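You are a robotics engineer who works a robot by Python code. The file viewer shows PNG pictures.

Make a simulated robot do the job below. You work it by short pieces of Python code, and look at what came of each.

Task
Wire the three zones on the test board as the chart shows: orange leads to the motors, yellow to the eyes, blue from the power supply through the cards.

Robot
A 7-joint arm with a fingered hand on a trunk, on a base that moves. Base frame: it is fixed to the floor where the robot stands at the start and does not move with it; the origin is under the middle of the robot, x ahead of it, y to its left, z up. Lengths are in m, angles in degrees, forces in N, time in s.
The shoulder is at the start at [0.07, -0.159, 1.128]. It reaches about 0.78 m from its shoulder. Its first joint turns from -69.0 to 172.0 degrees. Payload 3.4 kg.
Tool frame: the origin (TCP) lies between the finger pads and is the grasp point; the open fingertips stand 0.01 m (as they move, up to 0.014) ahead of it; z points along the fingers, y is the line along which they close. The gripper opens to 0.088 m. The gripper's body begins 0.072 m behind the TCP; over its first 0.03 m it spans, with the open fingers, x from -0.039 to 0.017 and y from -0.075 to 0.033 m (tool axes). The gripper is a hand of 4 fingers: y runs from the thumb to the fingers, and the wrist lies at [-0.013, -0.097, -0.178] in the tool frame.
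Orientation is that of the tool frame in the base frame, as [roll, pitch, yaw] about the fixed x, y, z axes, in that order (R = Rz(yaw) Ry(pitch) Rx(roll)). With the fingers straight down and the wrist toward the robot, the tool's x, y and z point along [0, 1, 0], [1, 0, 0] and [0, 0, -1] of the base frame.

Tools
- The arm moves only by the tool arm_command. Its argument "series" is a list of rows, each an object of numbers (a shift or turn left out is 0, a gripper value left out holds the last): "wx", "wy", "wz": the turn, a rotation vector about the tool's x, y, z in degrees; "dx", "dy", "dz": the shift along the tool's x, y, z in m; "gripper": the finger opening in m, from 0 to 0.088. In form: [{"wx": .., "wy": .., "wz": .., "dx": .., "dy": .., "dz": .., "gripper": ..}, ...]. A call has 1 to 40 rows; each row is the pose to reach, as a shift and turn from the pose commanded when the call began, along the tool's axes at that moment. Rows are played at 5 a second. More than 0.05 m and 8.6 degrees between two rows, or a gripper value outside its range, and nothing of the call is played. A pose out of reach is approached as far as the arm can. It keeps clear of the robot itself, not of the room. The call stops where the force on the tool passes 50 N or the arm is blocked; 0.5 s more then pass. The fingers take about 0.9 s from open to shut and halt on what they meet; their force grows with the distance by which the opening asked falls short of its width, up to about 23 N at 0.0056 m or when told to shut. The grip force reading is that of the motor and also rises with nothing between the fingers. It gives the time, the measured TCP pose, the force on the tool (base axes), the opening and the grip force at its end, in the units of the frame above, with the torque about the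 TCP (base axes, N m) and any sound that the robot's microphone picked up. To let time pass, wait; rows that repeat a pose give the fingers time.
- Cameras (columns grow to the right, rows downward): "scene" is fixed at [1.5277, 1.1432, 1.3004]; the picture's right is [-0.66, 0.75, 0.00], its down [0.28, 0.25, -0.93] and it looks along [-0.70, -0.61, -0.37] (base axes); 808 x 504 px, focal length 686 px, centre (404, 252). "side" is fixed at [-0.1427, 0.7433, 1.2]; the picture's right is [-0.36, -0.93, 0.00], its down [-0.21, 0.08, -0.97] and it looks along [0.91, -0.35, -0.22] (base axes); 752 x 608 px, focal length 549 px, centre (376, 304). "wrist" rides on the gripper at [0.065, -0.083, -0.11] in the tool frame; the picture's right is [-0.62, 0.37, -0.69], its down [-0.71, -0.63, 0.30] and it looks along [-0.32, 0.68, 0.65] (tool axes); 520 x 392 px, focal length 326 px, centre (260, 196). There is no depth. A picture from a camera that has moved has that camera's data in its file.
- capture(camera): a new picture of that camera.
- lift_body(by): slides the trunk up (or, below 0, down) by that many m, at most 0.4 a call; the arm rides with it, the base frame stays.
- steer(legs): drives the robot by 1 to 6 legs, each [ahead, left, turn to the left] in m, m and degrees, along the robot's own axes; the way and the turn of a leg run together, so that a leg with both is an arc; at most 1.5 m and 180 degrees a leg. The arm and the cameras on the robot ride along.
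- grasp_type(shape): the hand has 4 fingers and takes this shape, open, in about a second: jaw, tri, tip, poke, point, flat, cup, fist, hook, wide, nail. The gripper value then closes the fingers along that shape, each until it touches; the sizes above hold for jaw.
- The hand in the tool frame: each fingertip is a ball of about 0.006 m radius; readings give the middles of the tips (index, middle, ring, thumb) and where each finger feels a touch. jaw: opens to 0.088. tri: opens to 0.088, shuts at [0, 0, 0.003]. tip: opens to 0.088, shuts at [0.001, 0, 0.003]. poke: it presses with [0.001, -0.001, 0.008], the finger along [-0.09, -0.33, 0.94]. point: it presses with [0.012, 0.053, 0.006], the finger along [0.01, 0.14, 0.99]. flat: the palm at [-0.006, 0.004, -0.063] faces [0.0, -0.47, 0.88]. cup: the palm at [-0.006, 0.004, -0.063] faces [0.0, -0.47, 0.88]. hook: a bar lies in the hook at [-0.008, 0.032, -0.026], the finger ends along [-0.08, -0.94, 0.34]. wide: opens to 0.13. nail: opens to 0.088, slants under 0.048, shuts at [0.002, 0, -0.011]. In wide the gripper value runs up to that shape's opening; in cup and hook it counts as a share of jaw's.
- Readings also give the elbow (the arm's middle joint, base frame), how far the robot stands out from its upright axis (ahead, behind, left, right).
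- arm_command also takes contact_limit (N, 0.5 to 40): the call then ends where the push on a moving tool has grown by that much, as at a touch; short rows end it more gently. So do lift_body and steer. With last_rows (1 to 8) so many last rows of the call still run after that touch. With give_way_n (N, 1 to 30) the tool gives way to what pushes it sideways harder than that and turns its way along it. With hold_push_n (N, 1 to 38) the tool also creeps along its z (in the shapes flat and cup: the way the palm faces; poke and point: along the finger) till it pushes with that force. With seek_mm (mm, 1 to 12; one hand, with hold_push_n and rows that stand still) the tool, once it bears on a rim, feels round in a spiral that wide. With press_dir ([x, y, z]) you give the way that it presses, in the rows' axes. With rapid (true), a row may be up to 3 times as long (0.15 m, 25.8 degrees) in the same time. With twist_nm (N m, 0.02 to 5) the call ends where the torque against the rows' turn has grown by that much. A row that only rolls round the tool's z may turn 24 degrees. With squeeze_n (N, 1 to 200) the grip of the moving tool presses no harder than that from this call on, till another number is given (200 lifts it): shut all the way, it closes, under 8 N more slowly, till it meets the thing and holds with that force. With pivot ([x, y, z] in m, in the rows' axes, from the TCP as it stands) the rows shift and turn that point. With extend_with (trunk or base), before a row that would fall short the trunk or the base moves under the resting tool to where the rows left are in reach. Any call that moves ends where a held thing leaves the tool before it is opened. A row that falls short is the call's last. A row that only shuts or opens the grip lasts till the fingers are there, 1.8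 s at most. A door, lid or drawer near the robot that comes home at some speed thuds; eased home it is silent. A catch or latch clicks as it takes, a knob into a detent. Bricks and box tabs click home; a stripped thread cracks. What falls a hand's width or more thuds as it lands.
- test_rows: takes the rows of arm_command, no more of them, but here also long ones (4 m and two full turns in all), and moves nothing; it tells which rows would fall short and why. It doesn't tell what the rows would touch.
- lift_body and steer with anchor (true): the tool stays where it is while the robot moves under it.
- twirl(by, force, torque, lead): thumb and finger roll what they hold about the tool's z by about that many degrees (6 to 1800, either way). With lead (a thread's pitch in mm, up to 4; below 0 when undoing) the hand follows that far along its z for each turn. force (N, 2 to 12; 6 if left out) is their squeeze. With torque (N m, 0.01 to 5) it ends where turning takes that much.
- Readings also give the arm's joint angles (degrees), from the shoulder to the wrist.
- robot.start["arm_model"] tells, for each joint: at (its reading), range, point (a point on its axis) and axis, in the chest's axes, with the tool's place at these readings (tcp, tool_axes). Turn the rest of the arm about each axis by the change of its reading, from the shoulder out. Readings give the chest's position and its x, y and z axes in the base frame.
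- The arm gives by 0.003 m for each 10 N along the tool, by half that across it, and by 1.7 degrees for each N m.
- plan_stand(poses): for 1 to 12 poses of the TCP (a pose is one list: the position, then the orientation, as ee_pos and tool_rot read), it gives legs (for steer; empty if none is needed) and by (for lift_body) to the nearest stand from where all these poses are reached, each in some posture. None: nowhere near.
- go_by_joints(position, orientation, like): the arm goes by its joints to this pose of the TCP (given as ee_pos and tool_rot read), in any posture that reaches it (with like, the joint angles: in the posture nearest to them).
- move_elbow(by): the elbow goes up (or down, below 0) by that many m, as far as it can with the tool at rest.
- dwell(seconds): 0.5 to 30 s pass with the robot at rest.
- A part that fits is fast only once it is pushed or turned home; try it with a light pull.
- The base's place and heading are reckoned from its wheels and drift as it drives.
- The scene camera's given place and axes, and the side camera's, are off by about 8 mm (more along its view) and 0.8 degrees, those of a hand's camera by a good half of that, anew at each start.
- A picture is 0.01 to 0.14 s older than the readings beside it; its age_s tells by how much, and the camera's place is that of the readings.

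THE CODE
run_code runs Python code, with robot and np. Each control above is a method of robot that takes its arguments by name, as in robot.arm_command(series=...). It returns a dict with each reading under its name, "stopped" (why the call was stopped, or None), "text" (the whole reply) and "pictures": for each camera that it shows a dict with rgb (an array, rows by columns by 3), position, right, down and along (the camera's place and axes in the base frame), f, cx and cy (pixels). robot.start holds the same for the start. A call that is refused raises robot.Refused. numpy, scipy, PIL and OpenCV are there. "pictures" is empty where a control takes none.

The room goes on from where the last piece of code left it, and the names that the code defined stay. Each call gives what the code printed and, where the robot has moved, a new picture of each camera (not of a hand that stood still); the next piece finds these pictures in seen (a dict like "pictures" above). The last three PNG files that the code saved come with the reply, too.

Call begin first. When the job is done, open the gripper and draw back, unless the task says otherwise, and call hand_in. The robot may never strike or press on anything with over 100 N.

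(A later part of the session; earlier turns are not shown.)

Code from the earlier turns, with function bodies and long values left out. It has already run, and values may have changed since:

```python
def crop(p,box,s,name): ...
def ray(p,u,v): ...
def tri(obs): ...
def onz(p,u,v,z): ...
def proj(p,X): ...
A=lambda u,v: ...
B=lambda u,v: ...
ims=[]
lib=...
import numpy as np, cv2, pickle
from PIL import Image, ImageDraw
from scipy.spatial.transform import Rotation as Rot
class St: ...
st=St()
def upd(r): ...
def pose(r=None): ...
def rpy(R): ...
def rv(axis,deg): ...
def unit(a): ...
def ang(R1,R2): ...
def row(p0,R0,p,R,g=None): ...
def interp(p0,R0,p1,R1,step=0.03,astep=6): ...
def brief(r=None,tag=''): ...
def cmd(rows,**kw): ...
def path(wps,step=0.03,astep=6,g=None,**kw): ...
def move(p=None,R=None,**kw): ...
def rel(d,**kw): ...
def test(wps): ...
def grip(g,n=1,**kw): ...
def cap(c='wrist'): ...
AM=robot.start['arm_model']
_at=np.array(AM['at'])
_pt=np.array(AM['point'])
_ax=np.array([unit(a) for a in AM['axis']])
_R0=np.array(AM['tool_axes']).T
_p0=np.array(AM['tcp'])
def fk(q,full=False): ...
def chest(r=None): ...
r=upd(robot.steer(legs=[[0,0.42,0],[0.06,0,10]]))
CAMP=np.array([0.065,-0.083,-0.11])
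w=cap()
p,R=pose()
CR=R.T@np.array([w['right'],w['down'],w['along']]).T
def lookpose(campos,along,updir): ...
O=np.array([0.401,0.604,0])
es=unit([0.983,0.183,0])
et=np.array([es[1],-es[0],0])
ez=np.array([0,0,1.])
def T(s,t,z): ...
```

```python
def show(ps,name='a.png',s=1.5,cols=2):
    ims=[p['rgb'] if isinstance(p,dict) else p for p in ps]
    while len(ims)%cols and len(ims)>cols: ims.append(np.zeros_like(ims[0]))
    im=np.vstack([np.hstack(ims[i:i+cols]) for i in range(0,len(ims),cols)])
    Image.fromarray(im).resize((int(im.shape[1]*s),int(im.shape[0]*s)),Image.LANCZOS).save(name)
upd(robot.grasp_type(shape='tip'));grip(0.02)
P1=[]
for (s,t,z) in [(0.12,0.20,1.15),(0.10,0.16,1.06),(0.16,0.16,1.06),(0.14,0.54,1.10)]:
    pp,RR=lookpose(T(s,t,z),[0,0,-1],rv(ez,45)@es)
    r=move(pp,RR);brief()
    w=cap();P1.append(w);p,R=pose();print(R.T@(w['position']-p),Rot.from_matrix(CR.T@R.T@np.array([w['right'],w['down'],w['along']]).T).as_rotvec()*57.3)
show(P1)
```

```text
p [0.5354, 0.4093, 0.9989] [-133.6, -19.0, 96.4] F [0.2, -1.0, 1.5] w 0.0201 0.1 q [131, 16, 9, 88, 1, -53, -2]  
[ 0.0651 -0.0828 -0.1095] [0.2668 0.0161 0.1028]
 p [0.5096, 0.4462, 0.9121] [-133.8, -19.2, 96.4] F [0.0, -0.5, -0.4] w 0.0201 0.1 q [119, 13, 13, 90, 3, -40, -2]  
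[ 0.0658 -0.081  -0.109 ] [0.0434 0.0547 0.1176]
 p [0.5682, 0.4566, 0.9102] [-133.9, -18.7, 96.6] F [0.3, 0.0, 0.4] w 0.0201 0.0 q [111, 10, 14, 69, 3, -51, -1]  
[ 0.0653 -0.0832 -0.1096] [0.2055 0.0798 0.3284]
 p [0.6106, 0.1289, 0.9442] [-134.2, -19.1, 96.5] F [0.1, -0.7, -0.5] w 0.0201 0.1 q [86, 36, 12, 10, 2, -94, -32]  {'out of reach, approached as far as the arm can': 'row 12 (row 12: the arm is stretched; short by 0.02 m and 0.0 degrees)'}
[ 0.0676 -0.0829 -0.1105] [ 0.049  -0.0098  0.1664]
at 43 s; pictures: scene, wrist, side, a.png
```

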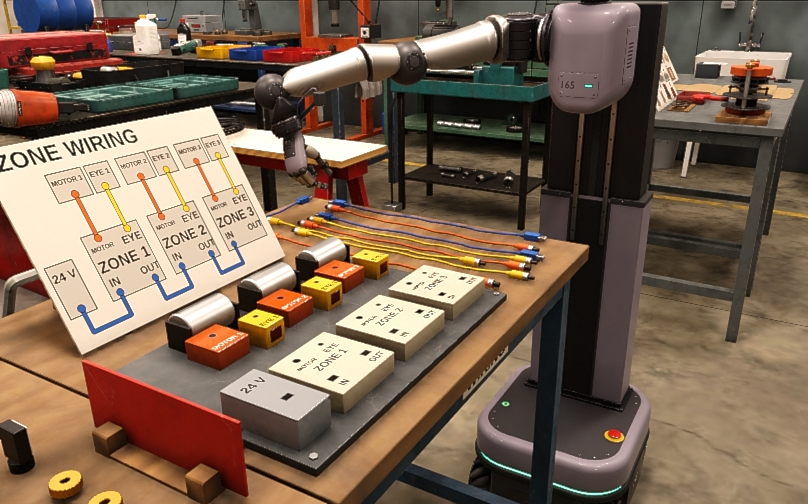

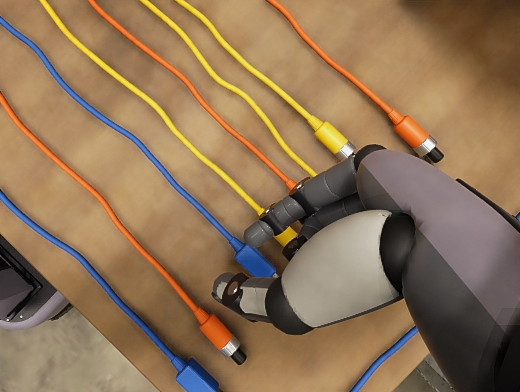

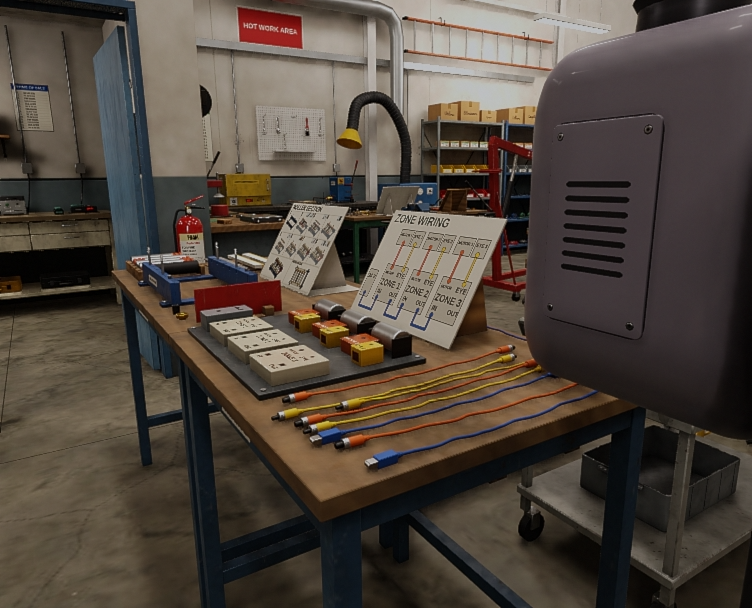

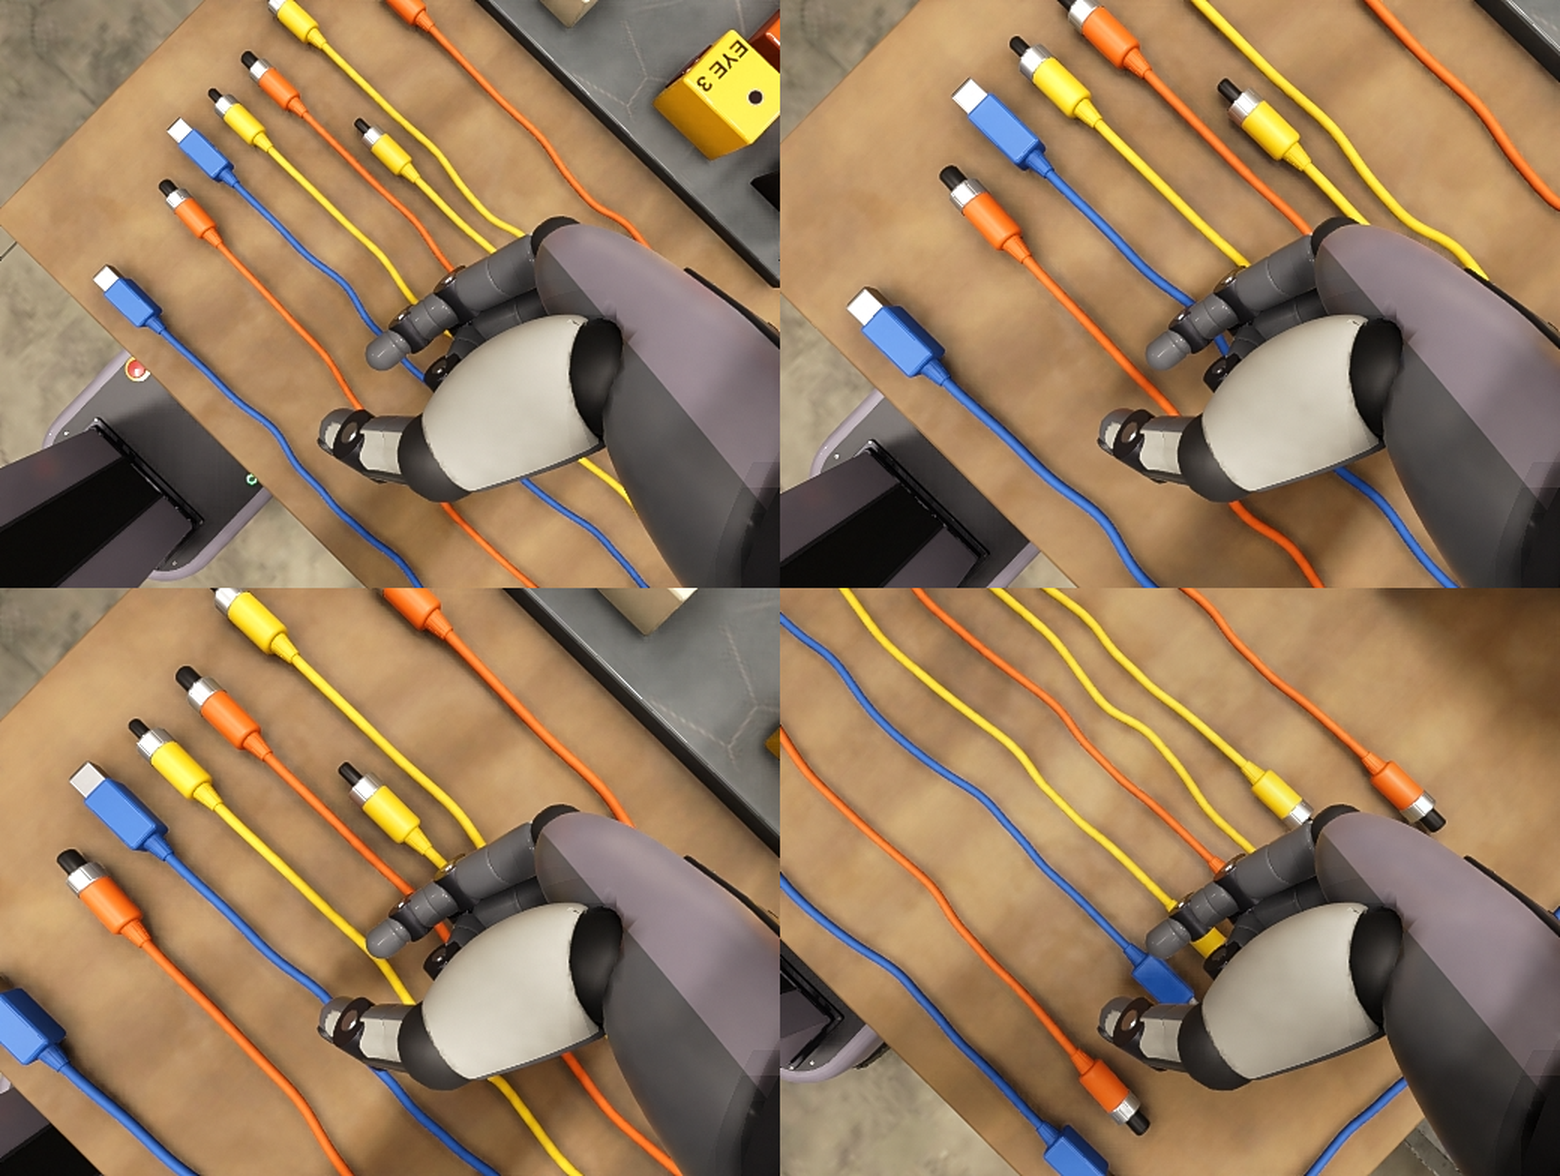

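```python
def ortho(p,s0,s1,t0,t1,z,res=0.0004,grid=0.02,Tf=None):
    Tf=Tf or T
    # picture as seen from the front of the table: right = -s, up = +t
    ss=np.arange(s1,s0,-res);tt=np.arange(t1,t0,-res)
    Sg,Tg=np.meshgrid(ss,tt)
    o=Tf(0,0,z);a=Tf(1,0,z)-o;b=Tf(0,1,z)-o
    X=o+Sg[...,None]*a+Tg[...,None]*b-p['position']
    d=X@p['along'];u=p['cx']+p['f']*(X@p['right'])/d-0.5;v=p['cy']+p['f']*(X@p['down'])/d-0.5
    u[d<=0]=-10
    im=cv2.remap(p['rgb'],u.astype(np.float32),v.astype(np.float32),cv2.INTER_CUBIC)
    im=np.ascontiguousarray(im)
    if grid:
        for s in np.arange(np.ceil(s0/grid)*grid,s1,grid):
            x=int(round((s1-s)/res));cv2.line(im,(x,0),(x,8),(0,255,255),1);cv2.putText(im,'%d'%round(s*1000),(x-12,20),cv2.FONT_HERSHEY_SIMPLEX,0.4,(0,255,255),1)
            for t in np.arange(np.ceil(t0/grid)*grid,t1,grid):
                y=int(round((t1-t)/res));cv2.drawMarker(im,(x,y),(0,255,255),cv2.MARKER_CROSS,5,1)
        for t in np.arange(np.ceil(t0/grid)*grid,t1,grid):
            y=int(round((t1-t)/res));cv2.putText(im,'%d'%round(t*1000),(2,y+4),cv2.FONT_HERSHEY_SIMPLEX,0.4,(0,255,255),1)
    return im
def st_(X):
    d=np.array(X)-O;return np.array([d@es,d@et,X[2]])
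for nm,a,b,c in [('blue nose',(176,120),(966-780,81),(81,765-588)),('orange nose',(164,183),(946-780,171),(66,854-588)),('yellow',(212,91),(1015-780,39),(134,722-588))]:
    x,e=tri([(P1[0],a[0]/1.5,a[1]/1.5),(P1[1],b[0]/1.5,b[1]/1.5),(P1[2],c[0]/1.5,c[1]/1.5)]);print(nm,st_(x),e)
Image.fromarray(np.vstack([ortho(P1[i],0.0,0.28,0.02,0.16,0.843,res=0.00025) for i in (1,2)])).save('a.png')
```

```text
blue nose [0.1039 0.034  0.855 ] [0.0013, 0.0009, 0.0005]
orange nose [0.0703 0.0518 0.8478] [0.001, 0.0009, 0.0001]
yellow [0.1316 0.0349 0.8518] [0.0014, 0.0008, 0.0006]
at 43 s; pictures: a.png
```

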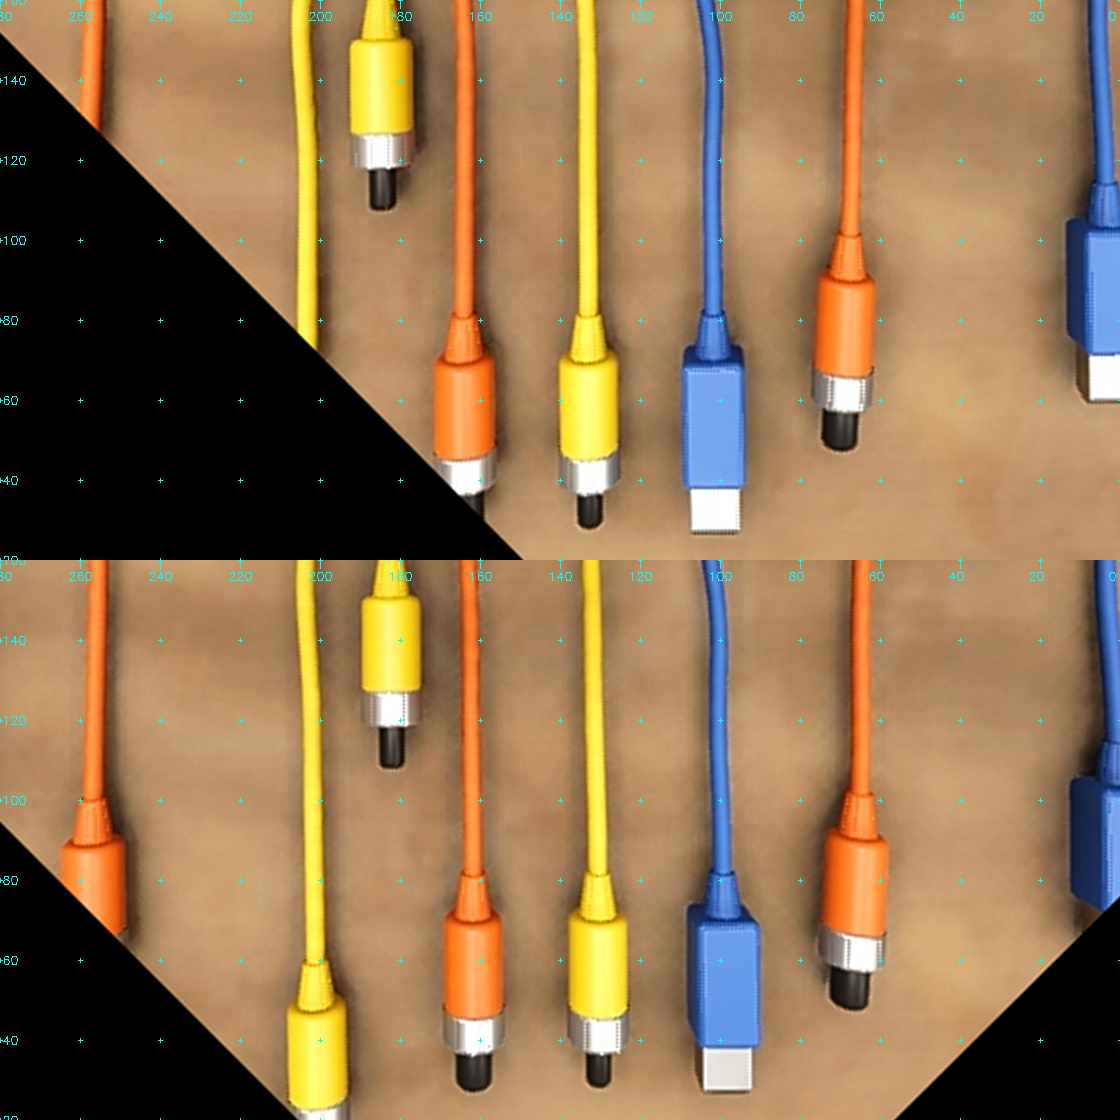

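```python
P2=[]
for (c,tg,a) in [((0.0,0.50,1.10),(0.2,0.62,0.84),20),((0.05,0.55,1.12),(0.45,0.60,0.84),0),((0.25,0.16,1.12),(0.42,0.17,0.87),30),((0.30,0.12,1.05),(0.40,0.13,0.87),45)]:
    al=unit(T(*tg)-T(*c))
    up=rv(al,-a)@unit(es-al*(al@es))
    pp,RR=lookpose(T(*c),al,up)
    print(st_(pp),rpy(RR),test([(pp,RR)])[:100])
    if pp[2]<0.93: continue
    r=move(pp,RR);brief()
    w=cap();P2.append(w)
show(P2)
```

```text
[0.0634 0.562  0.9761] [-175.51144394240785, -7.7842336321072105, 89.50535704402854] every row is in reach
fingertips at the last pose, as now bent (base frame): [[0.578, 0.063, 0.971],
 p [0.5625, 0.0625, 0.9739] [-175.2, -7.8, 89.8] F [-0.3, 0.6, -0.5] w 0.0201 0.0 q [166, 54, -33, 97, -12, -17, -35]  
[0.1564 0.564  1.0119] [166.03541340785873, -40.55989945114198, 89.31465935355835] every row is in reach
fingertips at the last pose, as now bent (base frame): [[0.674, 0.077, 1.014],
 p [0.6588, 0.0778, 1.0126] [165.7, -40.6, 89.2] F [0.6, 0.2, 0.4] w 0.0201 0.1 q [153, 78, -6, 75, 13, -30, -50]  
[0.3126 0.1745 0.9819] [-170.43953946152476, -24.04116275656243, 96.01705661844954] every row is in reach
fingertips at the last pose, as now bent (base frame): [[0.753, 0.493, 0.978],
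 p [0.7371, 0.4882, 0.983] [-170.3, -23.9, 95.9] F [-0.3, -0.3, -0.1] w 0.0201 0.0 q [112, 3, 6, 54, 27, -31, -11]  
[0.3527 0.1433 0.9089] [-164.23396165525656, -15.371714765930296, 106.47317015540473] would fall short: row 1 (row 1: the arm is stretched; short by 0.05 m and 9.0 degrees; no clear post
at 51 s; pictures: scene, wrist, side, a.png
```

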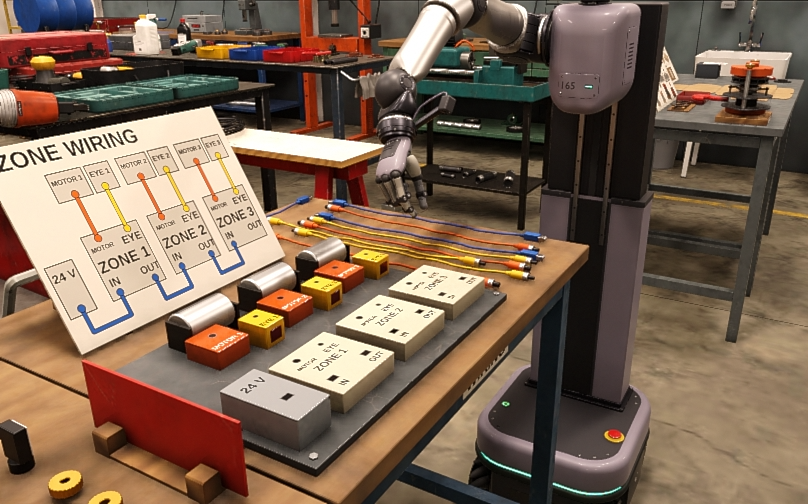

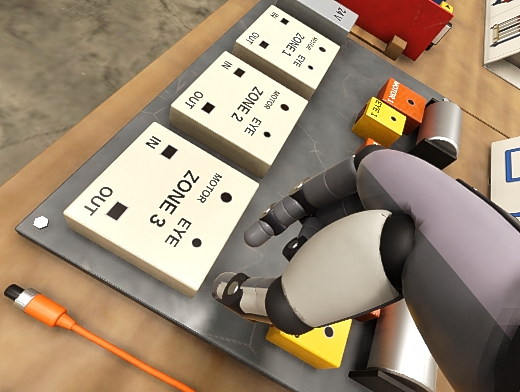

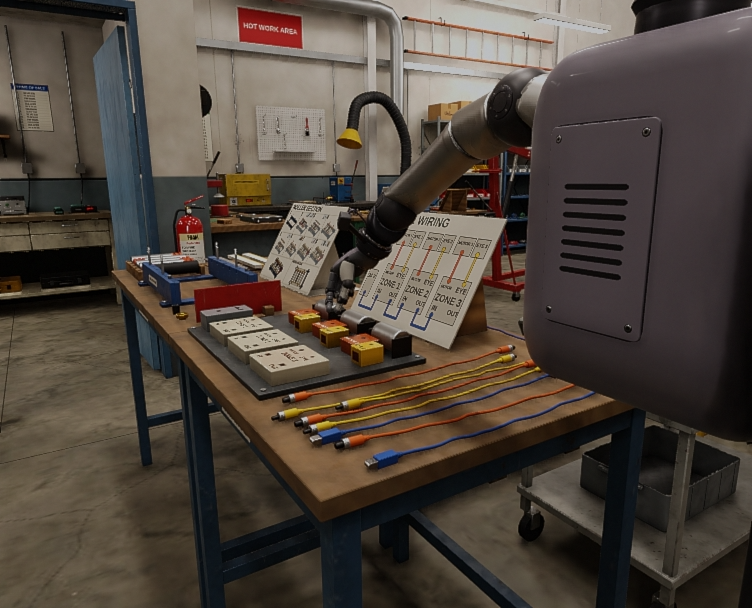

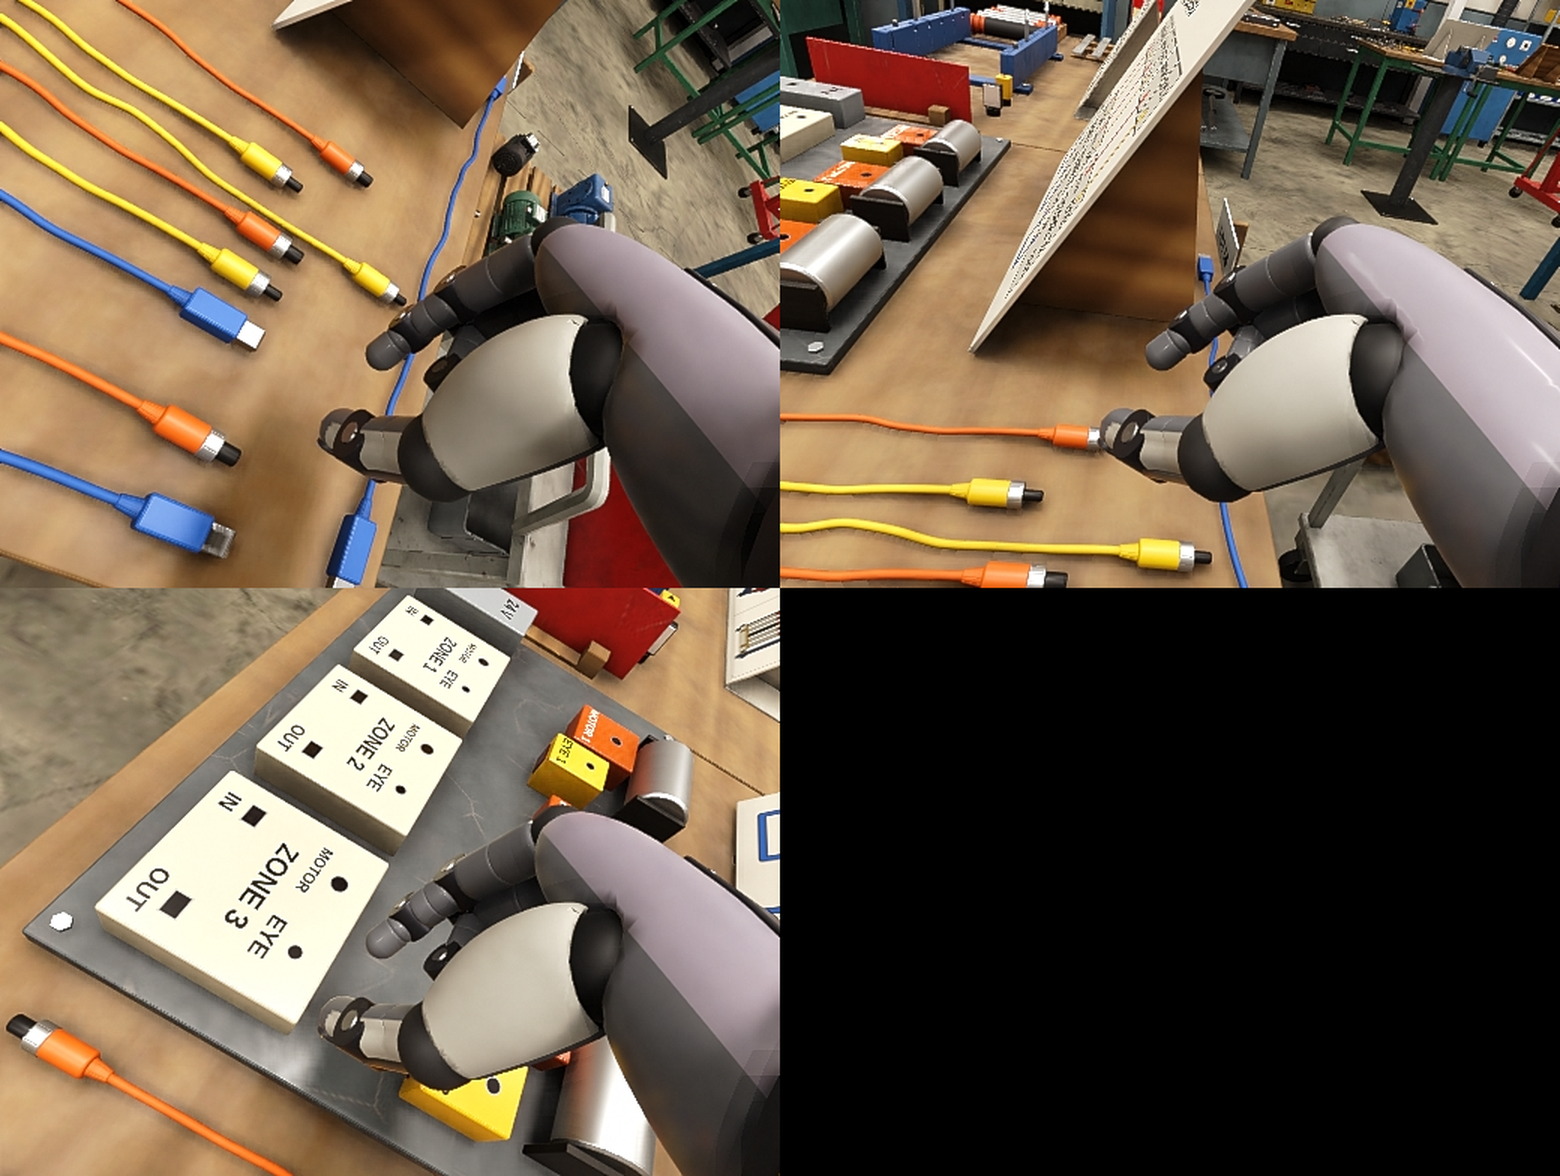

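```python
P3=[P2[-1]]
for (c,tg,a) in [((0.22,0.12,1.14),(0.40,0.22,0.87),60),((0.24,0.28,1.13),(0.42,0.24,0.87),30),((0.27,0.20,1.16),(0.42,0.25,0.87),80)]:
    al=unit(T(*tg)-T(*c))
    up=rv(al,-a)@unit(es-al*(al@es))
    pp,RR=lookpose(T(*c),al,up)
    print(st_(pp),rpy(RR),test([(pp,RR)])[:100])
    r=move(pp,RR);brief()
    w=cap();P3.append(w)
Image.fromarray(np.vstack([ortho(P3[i],0.26,0.80,0.0,0.34,0.885,res=0.0005) for i in (0,3)])).save('a.png')
```

```text
[0.2841 0.187  1.0191] [-159.18555712646182, 8.743105021484281, 119.73773818875098] every row is in reach
fingertips at the last pose, as now bent (base frame): [[0.729, 0.479, 1.011],
 p [0.7173, 0.4727, 1.019] [-159.7, 8.7, 119.8] F [-0.4, -0.3, -0.4] w 0.0201 0.0 q [112, -11, -9, 40, 8, -54, -14]  
[0.3031 0.2679 0.9918] [-169.60751741232306, -35.05590993961134, 95.59420641311891] every row is in reach
fingertips at the last pose, as now bent (base frame): [[0.761, 0.401, 0.987],
 p [0.7476, 0.396, 0.9927] [-169.2, -35.0, 95.2] F [0.2, -0.2, -0.6] w 0.0201 0.0 q [109, 21, 12, 49, 30, -41, -24]  
[0.3293 0.2489 1.0284] [-151.18887143633262, 3.941517531263992, 136.16534769169175] would fall short: row 1 (row 1: the arm is stretched; short by 0.033 m and 40.0 degrees; no clear po
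 p [0.7548, 0.4037, 1.0044] [-166.2, -20.5, 109.0] F [0.1, -0.6, 0.0] w 0.0201 0.0 q [91, 10, 6, 8, 21, -68, -19]  {'out of reach, approached as far as the arm can': 'row 5 (row 5: the arm is stretched; short by 0.007 m and 7.0 degrees)'}
at 57 s; pictures: scene, wrist, side, a.png
```

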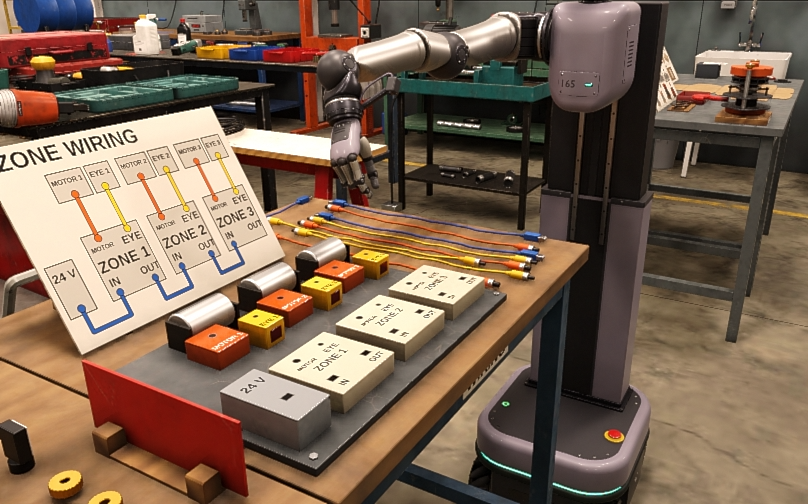

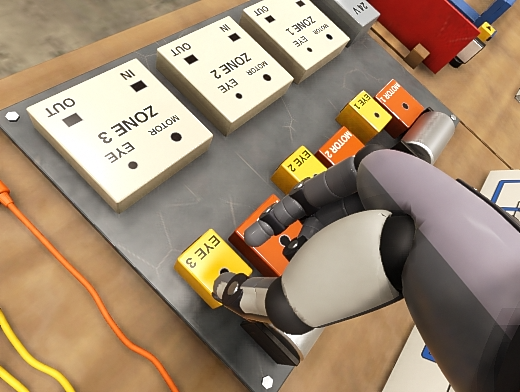

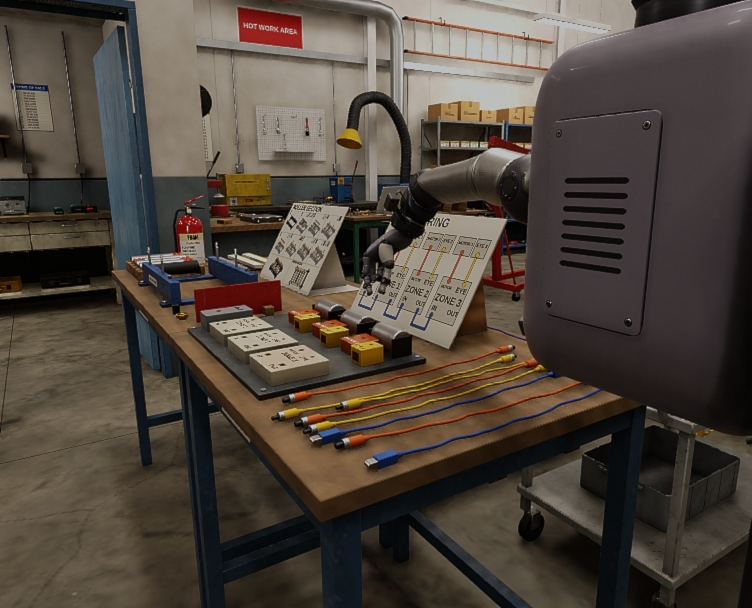

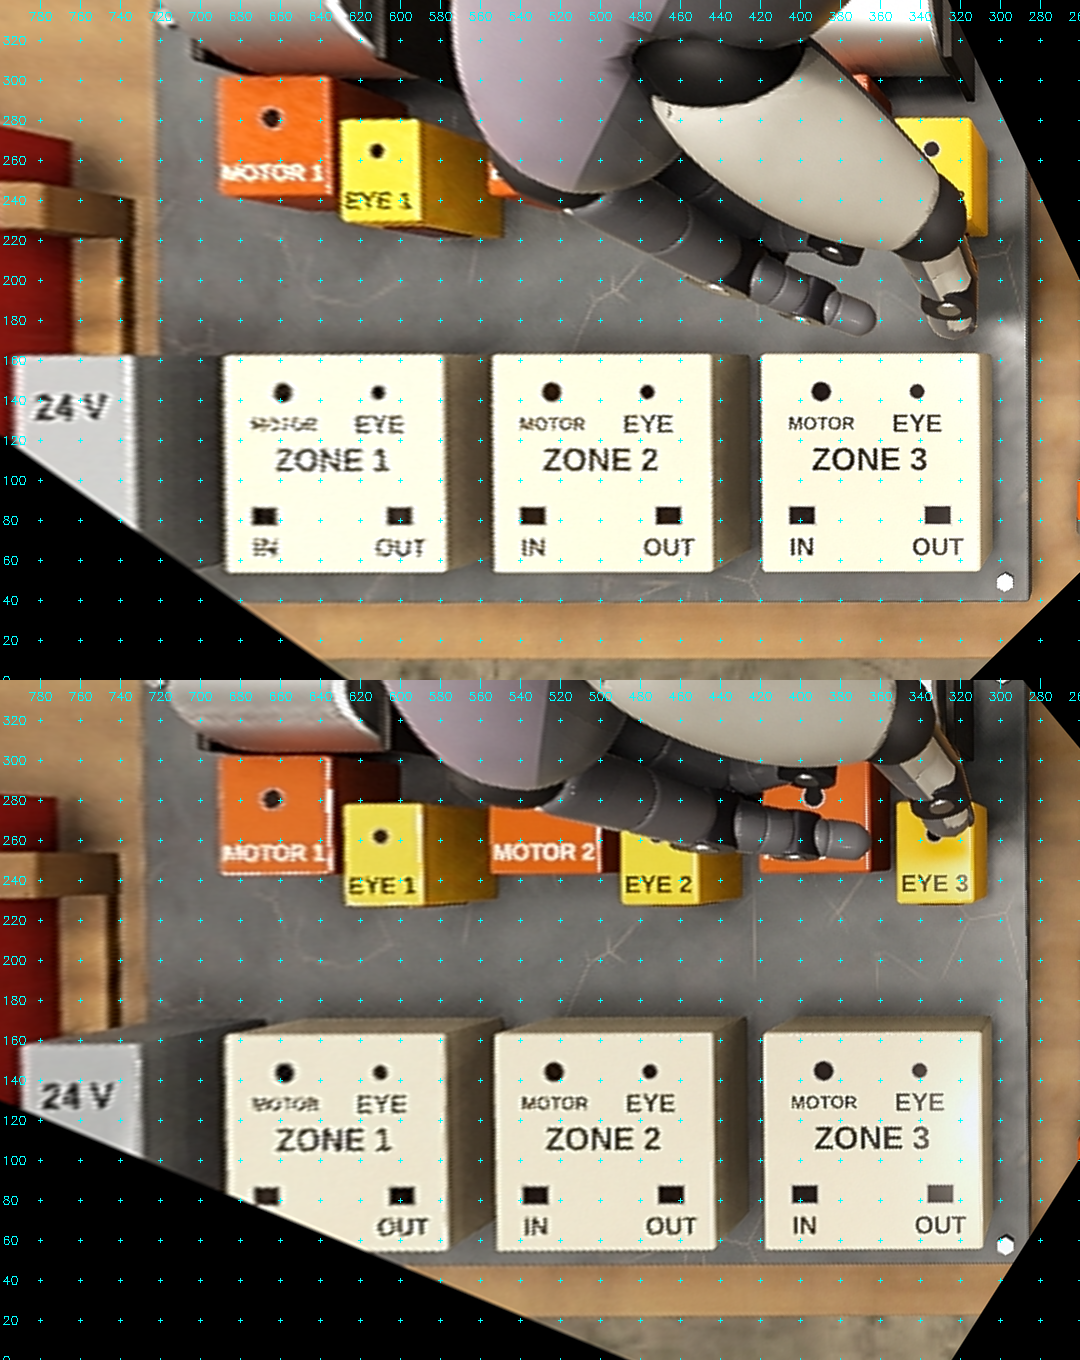

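```python
def Rpick(n,a):
    n=unit(n);z=n*np.cos(np.radians(a))-ez*np.sin(np.radians(a));x=n*np.sin(np.radians(a))+ez*np.cos(np.radians(a))
    return np.array([x,np.cross(z,x),z]).T
TIPC=np.array([0.0,0,0.0037])
R=Rpick(-et,45)
tgt=T(0.067,0.074,0.843+0.05)
print(test([(T(0.15,0.2,1.02),pose()[1]),(tgt-R@TIPC,R)]))
grip(0.034)
r=path([(T(0.15,0.2,1.02),None),(tgt-R@TIPC+0.04*ez,R),(tgt-R@TIPC,R)]);brief();print(r['fingertips'])
w=cap()
im=w['rgb'].copy();im=cv2.resize(im,None,fx=2,fy=2,interpolation=cv2.INTER_CUBIC)
p,Rr=pose()
for f in r['fingertips']:
    u=proj(w,p+Rr@np.array(f))*2;cv2.circle(im,(int(u[0]),int(u[1])),3,(255,0,0),-1)
Image.fromarray(im).save('a.png')
crop(cap('side'),(250,300,550,500),4,'b.png')
```

```text
every row is in reach
fingertips at the last pose, as now bent (base frame): [[0.494, 0.548, 0.892], [0.482, 0.51, 0.918], [0.483, 0.495, 0.913], [0.463, 0.542, 0.892]]
 p [0.4786, 0.5404, 0.8969] [-179.7, -44.9, 100.2] F [-0.2, -0.4, 0.3] w 0.0344 0.0 q [85, 46, 53, 120, -11, 33, -23]  
[[0.0003, 0.023, 0.0034], [-0.0075, -0.0035, -0.0402], [-0.021, -0.0063, -0.0465], [0.0002, -0.0241, 0.0021]]
at 63 s; pictures: scene, wrist, side, a.png, b.png
```

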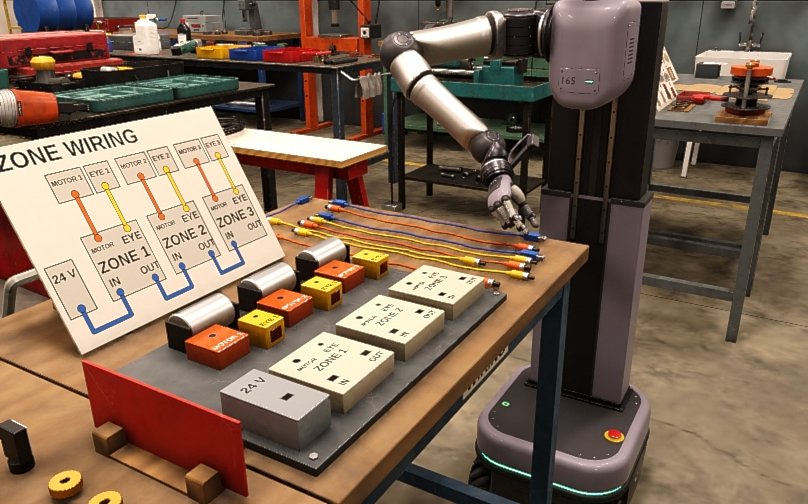

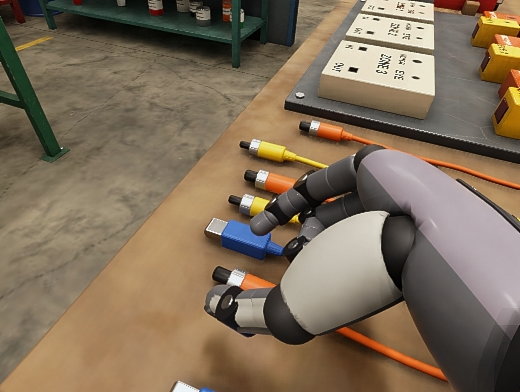

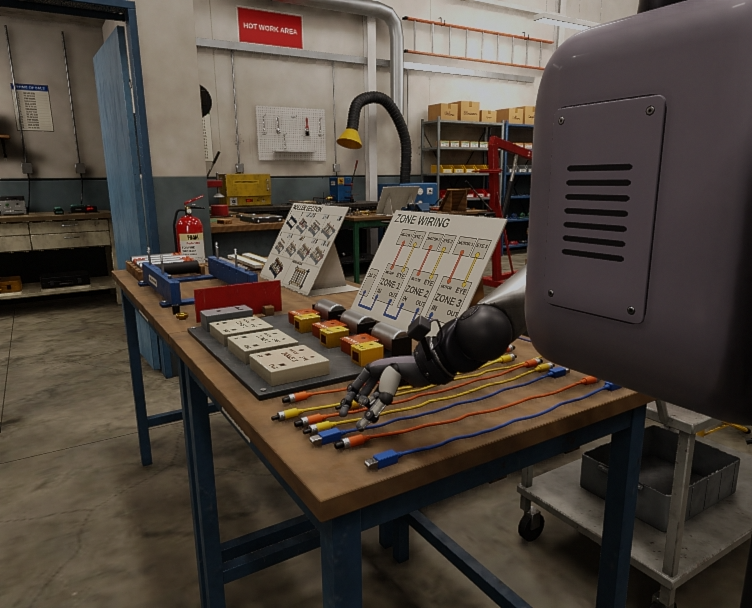

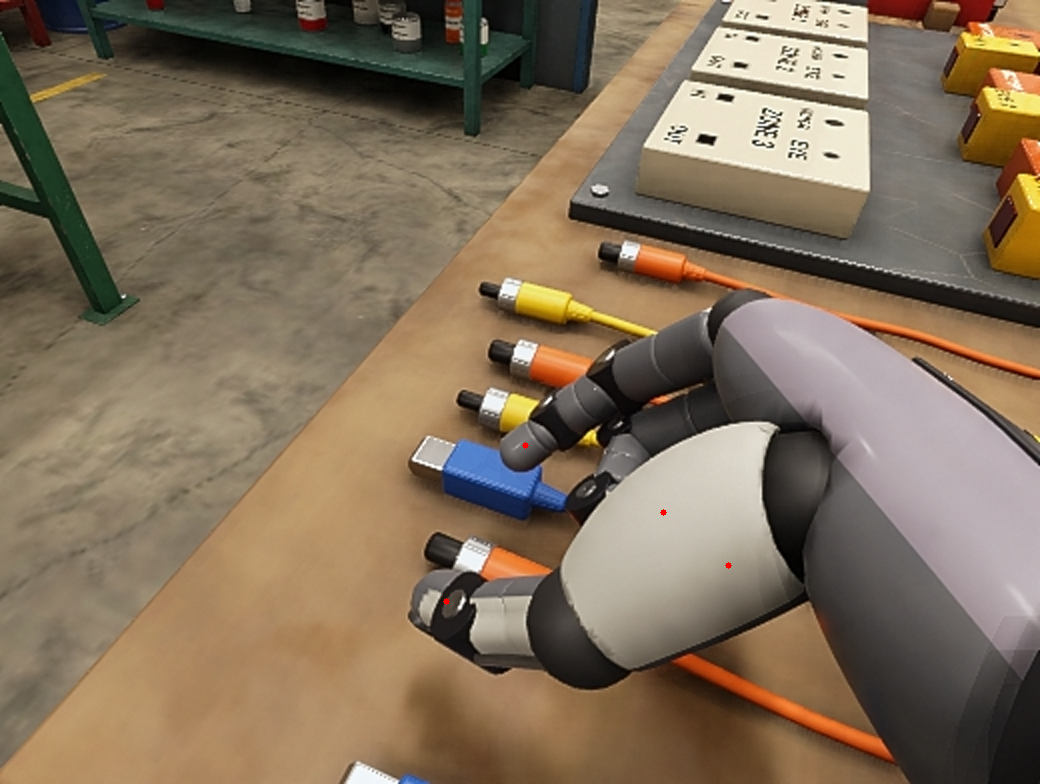

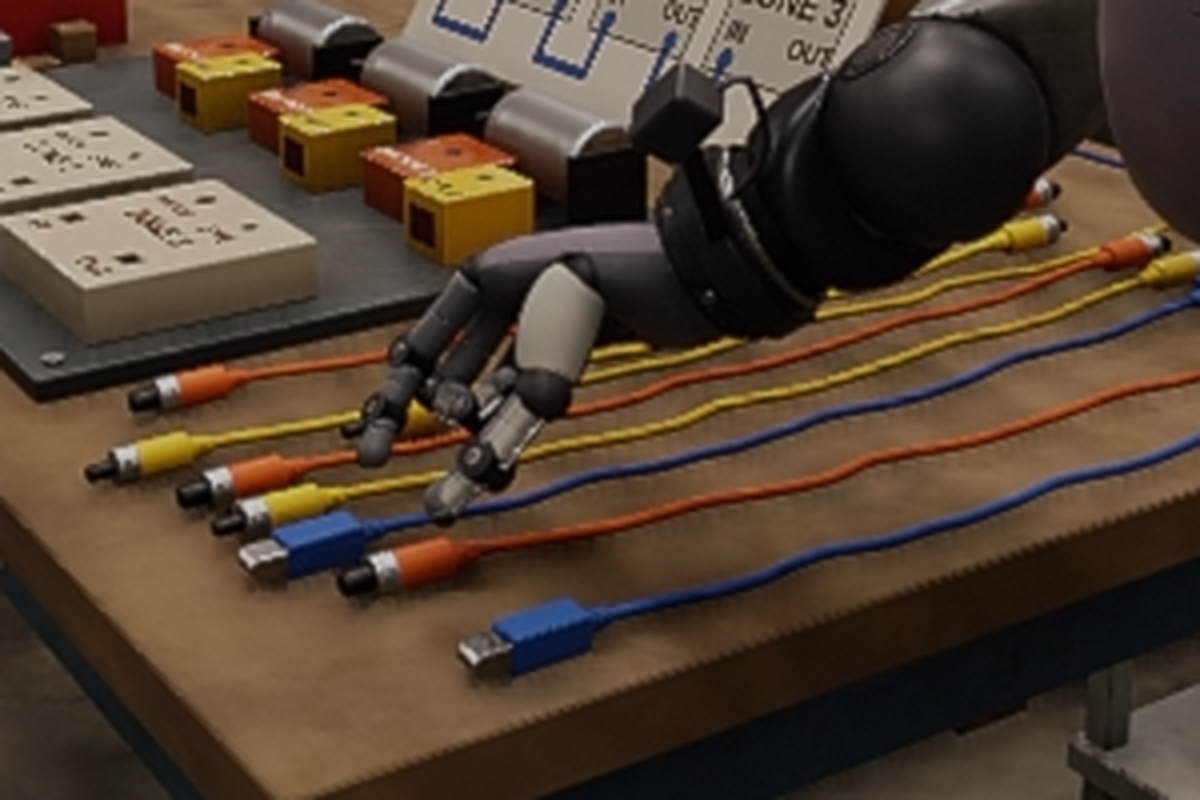

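```python
x,e=tri([(w,473/2,556/2),(P1[1],(964-780)/1.5,195/1.5),(P1[2],83/1.5,(878-588)/1.5)]);print(st_(x),e)
grip(0.026)
tgt=T(0.066,0.076,0.843+0.018)
r=move(tgt-R@TIPC,R);brief()
r=move(T(0.066,0.076,0.835)-R@TIPC,R,step=0.002,contact_limit=2.5);brief();print(r['text'])
p,Rr=pose();print([st_(p+Rr@np.array(f)) for f in r['fingertips']])
```

```text
[0.0721 0.068  0.8588] [0.002, 0.0016, 0.0012]
 p [0.4811, 0.5403, 0.8619] [-179.7, -44.9, 100.2] F [-0.3, -0.1, -0.5] w 0.0239 0.0 q [77, 45, 56, 113, -17, 32, -21]  
 p [0.4802, 0.5398, 0.8595] [-179.7, -44.9, 100.2] F [0.2, 1.1, 0.1] w 0.0248 0.1 q [77, 45, 56, 113, -18, 32, -21] STOP:stopped in row 4: the force on the tool changed by as much as was asked; the commanded pose now lies on the row's line, as far along as the tool got {'stopped in row 4': "the force on the tool changed by as much as was asked; the commanded pose now lies on the row's line, as far along as the tool got"}
time_s: 66.5
ee_pos: [0.4802, 0.5398, 0.8595]
tool_rot: [-179.7, -44.9, 100.2]
contact_force: [0.2, 1.1, 0.1]
torque: [0.01, -0.02, -0.03]
gripper_width: 0.0248
gripper_force: 0.1
shape: tip
fingertips: [[0.0002, 0.0191, 0.0034], [-0.0074, -0.0028, -0.0389], [-0.0211, -0.0062, -0.0461], [0.0002, -0.0201, 0.0034]]
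joint angles: [76.7, 44.8, 56.1, 113.0, -17.9, 31.6, -20.9]
elbow: [0.3951, 0.1573, 1.1523]
joints allow a turn about the tool's z of: [360.0, -20.0]
trunk travel left (down, up): [-0.841, -0.001]
robot x, y, heading: [0.059, 0.4338, 11.6]
stands out: [0.478, 0.239, 0.256, 0.414]
chest position: [0.0565, 0.4316, 1.218]
chest axes: [[0.9798, 0.1999, -0.0004], [-0.1999, 0.9798, 0.0011], [0.0006, -0.0009, 1.0]]
stopped in row 4: the force on the tool changed by as much as was asked; the commanded pose now lies on the row's line, as far along as the tool got
[array([0.0852, 0.0751, 0.8572]), array([0.0633, 0.1103, 0.8818]), array([0.0599, 0.1251, 0.8773]), array([0.046 , 0.075 , 0.8573])]
at 66 s; pictures: scene, wrist, side
```

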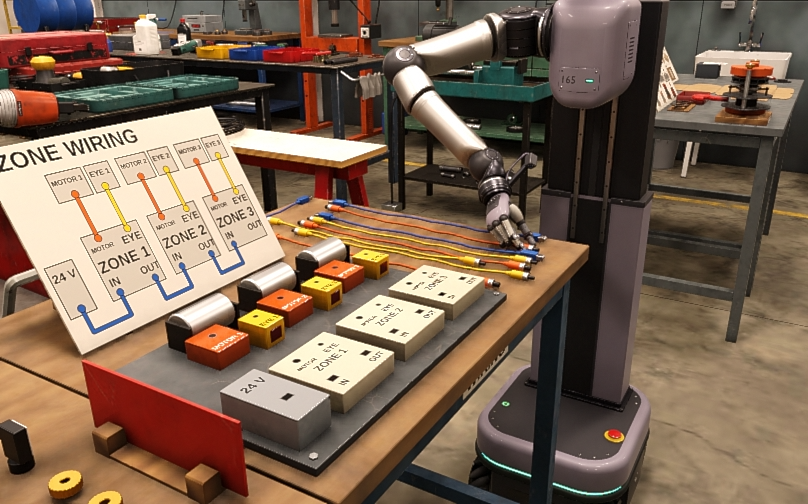

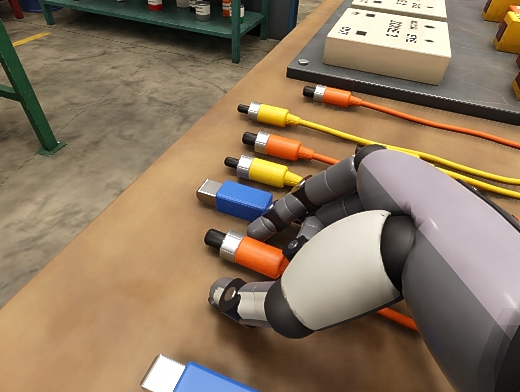

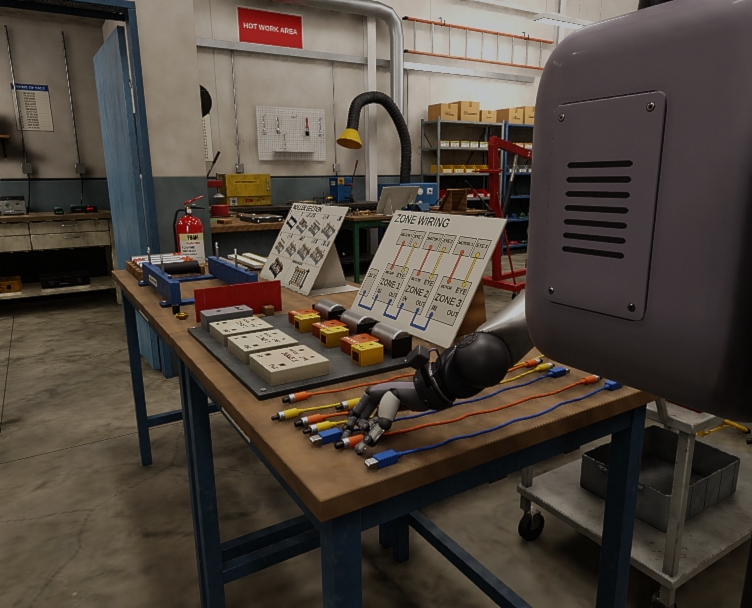

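```python
def tips(r=None):
    r=r or st.r
    p,Rr=pose(r);return np.array([st_(p+Rr@np.array(f)) for f in r['fingertips']])
r=move(T(0.066,0.076,0.840)-R@TIPC,R,step=0.001,contact_limit=4);brief();print(tips())
r=grip(0.026,3);brief();print(tips())
```

```text
p [0.4819, 0.5404, 0.86] [179.9, -45.2, 100.9] F [-0.4, -0.2, 0.4] w 0.0274 0.2 q [76, 45, 56, 112, -19, 31, -20] STOP:stopped in row 4: the force on the tool changed by as much as was asked; the commanded pose now lies on the row's line, as far along as the tool got {'touch': [None, None, None, [-0.0051, -0.0203, 0.0088]], 'stopped in row 4': "the force on the tool changed by as much as was asked; the commanded pose now lies on the row's line, as far along as the tool got"}
[[0.087  0.0747 0.8578]
 [0.0652 0.1102 0.8822]
 [0.0619 0.1249 0.8775]
 [0.0491 0.0765 0.8584]]
 p [0.4812, 0.542, 0.8614] [179.8, -45.2, 101.0] F [-0.3, -0.2, 0.0] w 0.0269 0.0 q [77, 45, 56, 113, -19, 31, -20]  {'mean force': [0.09, 0.17, 0.49]}
[[0.0866 0.073  0.8592]
 [0.0648 0.1085 0.8836]
 [0.0615 0.1232 0.8789]
 [0.0475 0.0746 0.8592]]
at 69 s; pictures: scene, wrist, side
```

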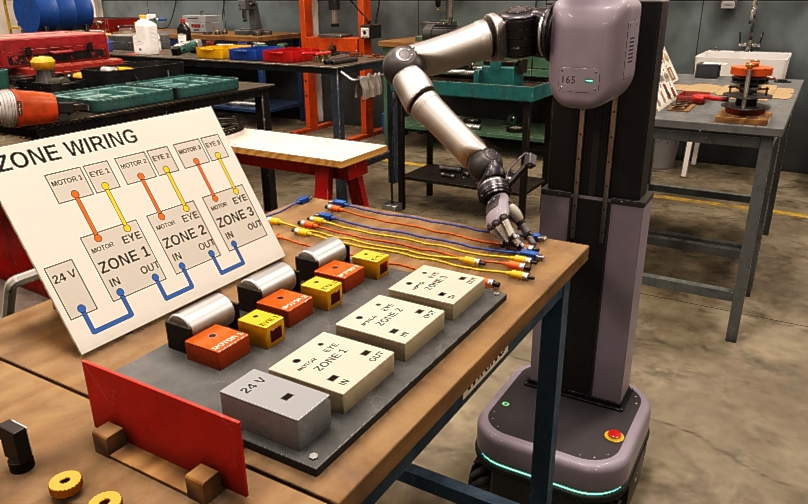

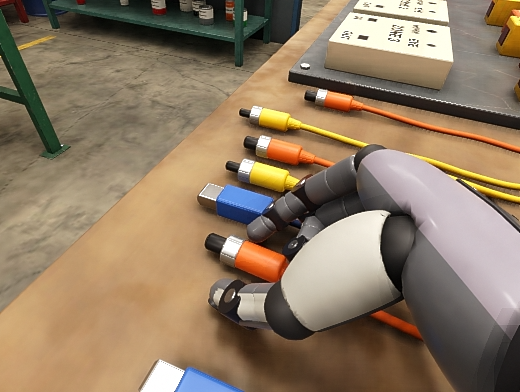

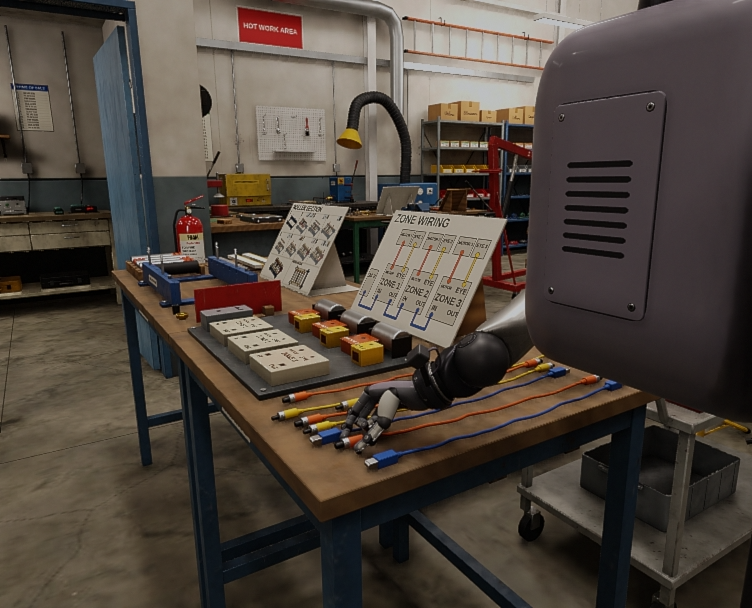

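```python
r=grip(0.0,2);brief();print(r['fingertips'])
w1=cap()
r=rel([0,0,0.04],step=0.008);brief();print(r['fingertips'])
w2=cap()
show([w1['rgb'][150:392,130:400],w2['rgb'][150:392,130:400]],s=2.8)
crop(cap('side'),(280,340,480,480),5,'b.png')
```

```text
p [0.4826, 0.5408, 0.8619] [179.6, -45.3, 101.1] F [0.7, 0.7, 2.2] w 0.0073 23.4 q [77, 45, 56, 113, -19, 31, -20]  {'mean force': [0.02, 0.09, 1.17], 'touch': [[-0.0008, 0.0057, 0.0046], None, None, [0.0007, -0.0066, 0.003]]}
[[0.0009, 0.0085, 0.0031], [-0.0067, -0.0031, -0.0459], [-0.0202, -0.006, -0.0516], [0.0009, -0.0097, 0.0021]]
 p [0.4821, 0.5392, 0.8787] [179.7, -45.2, 101.0] F [0.1, 0.9, 0.1] w 0.0 7.6 q [80, 46, 55, 116, -16, 31, -22] STOP:stopped in row 5: the held thing left the tool; the commanded pose is now the measured one {'stopped in row 5': 'the held thing left the tool; the commanded pose is now the measured one'}
[[0.0025, 0.0042, 0.0039], [-0.0071, -0.0025, -0.0402], [-0.0209, -0.006, -0.0469], [-0.0021, -0.0061, 0.0031]]
at 72 s; pictures: scene, wrist, side, a.png, b.png
```

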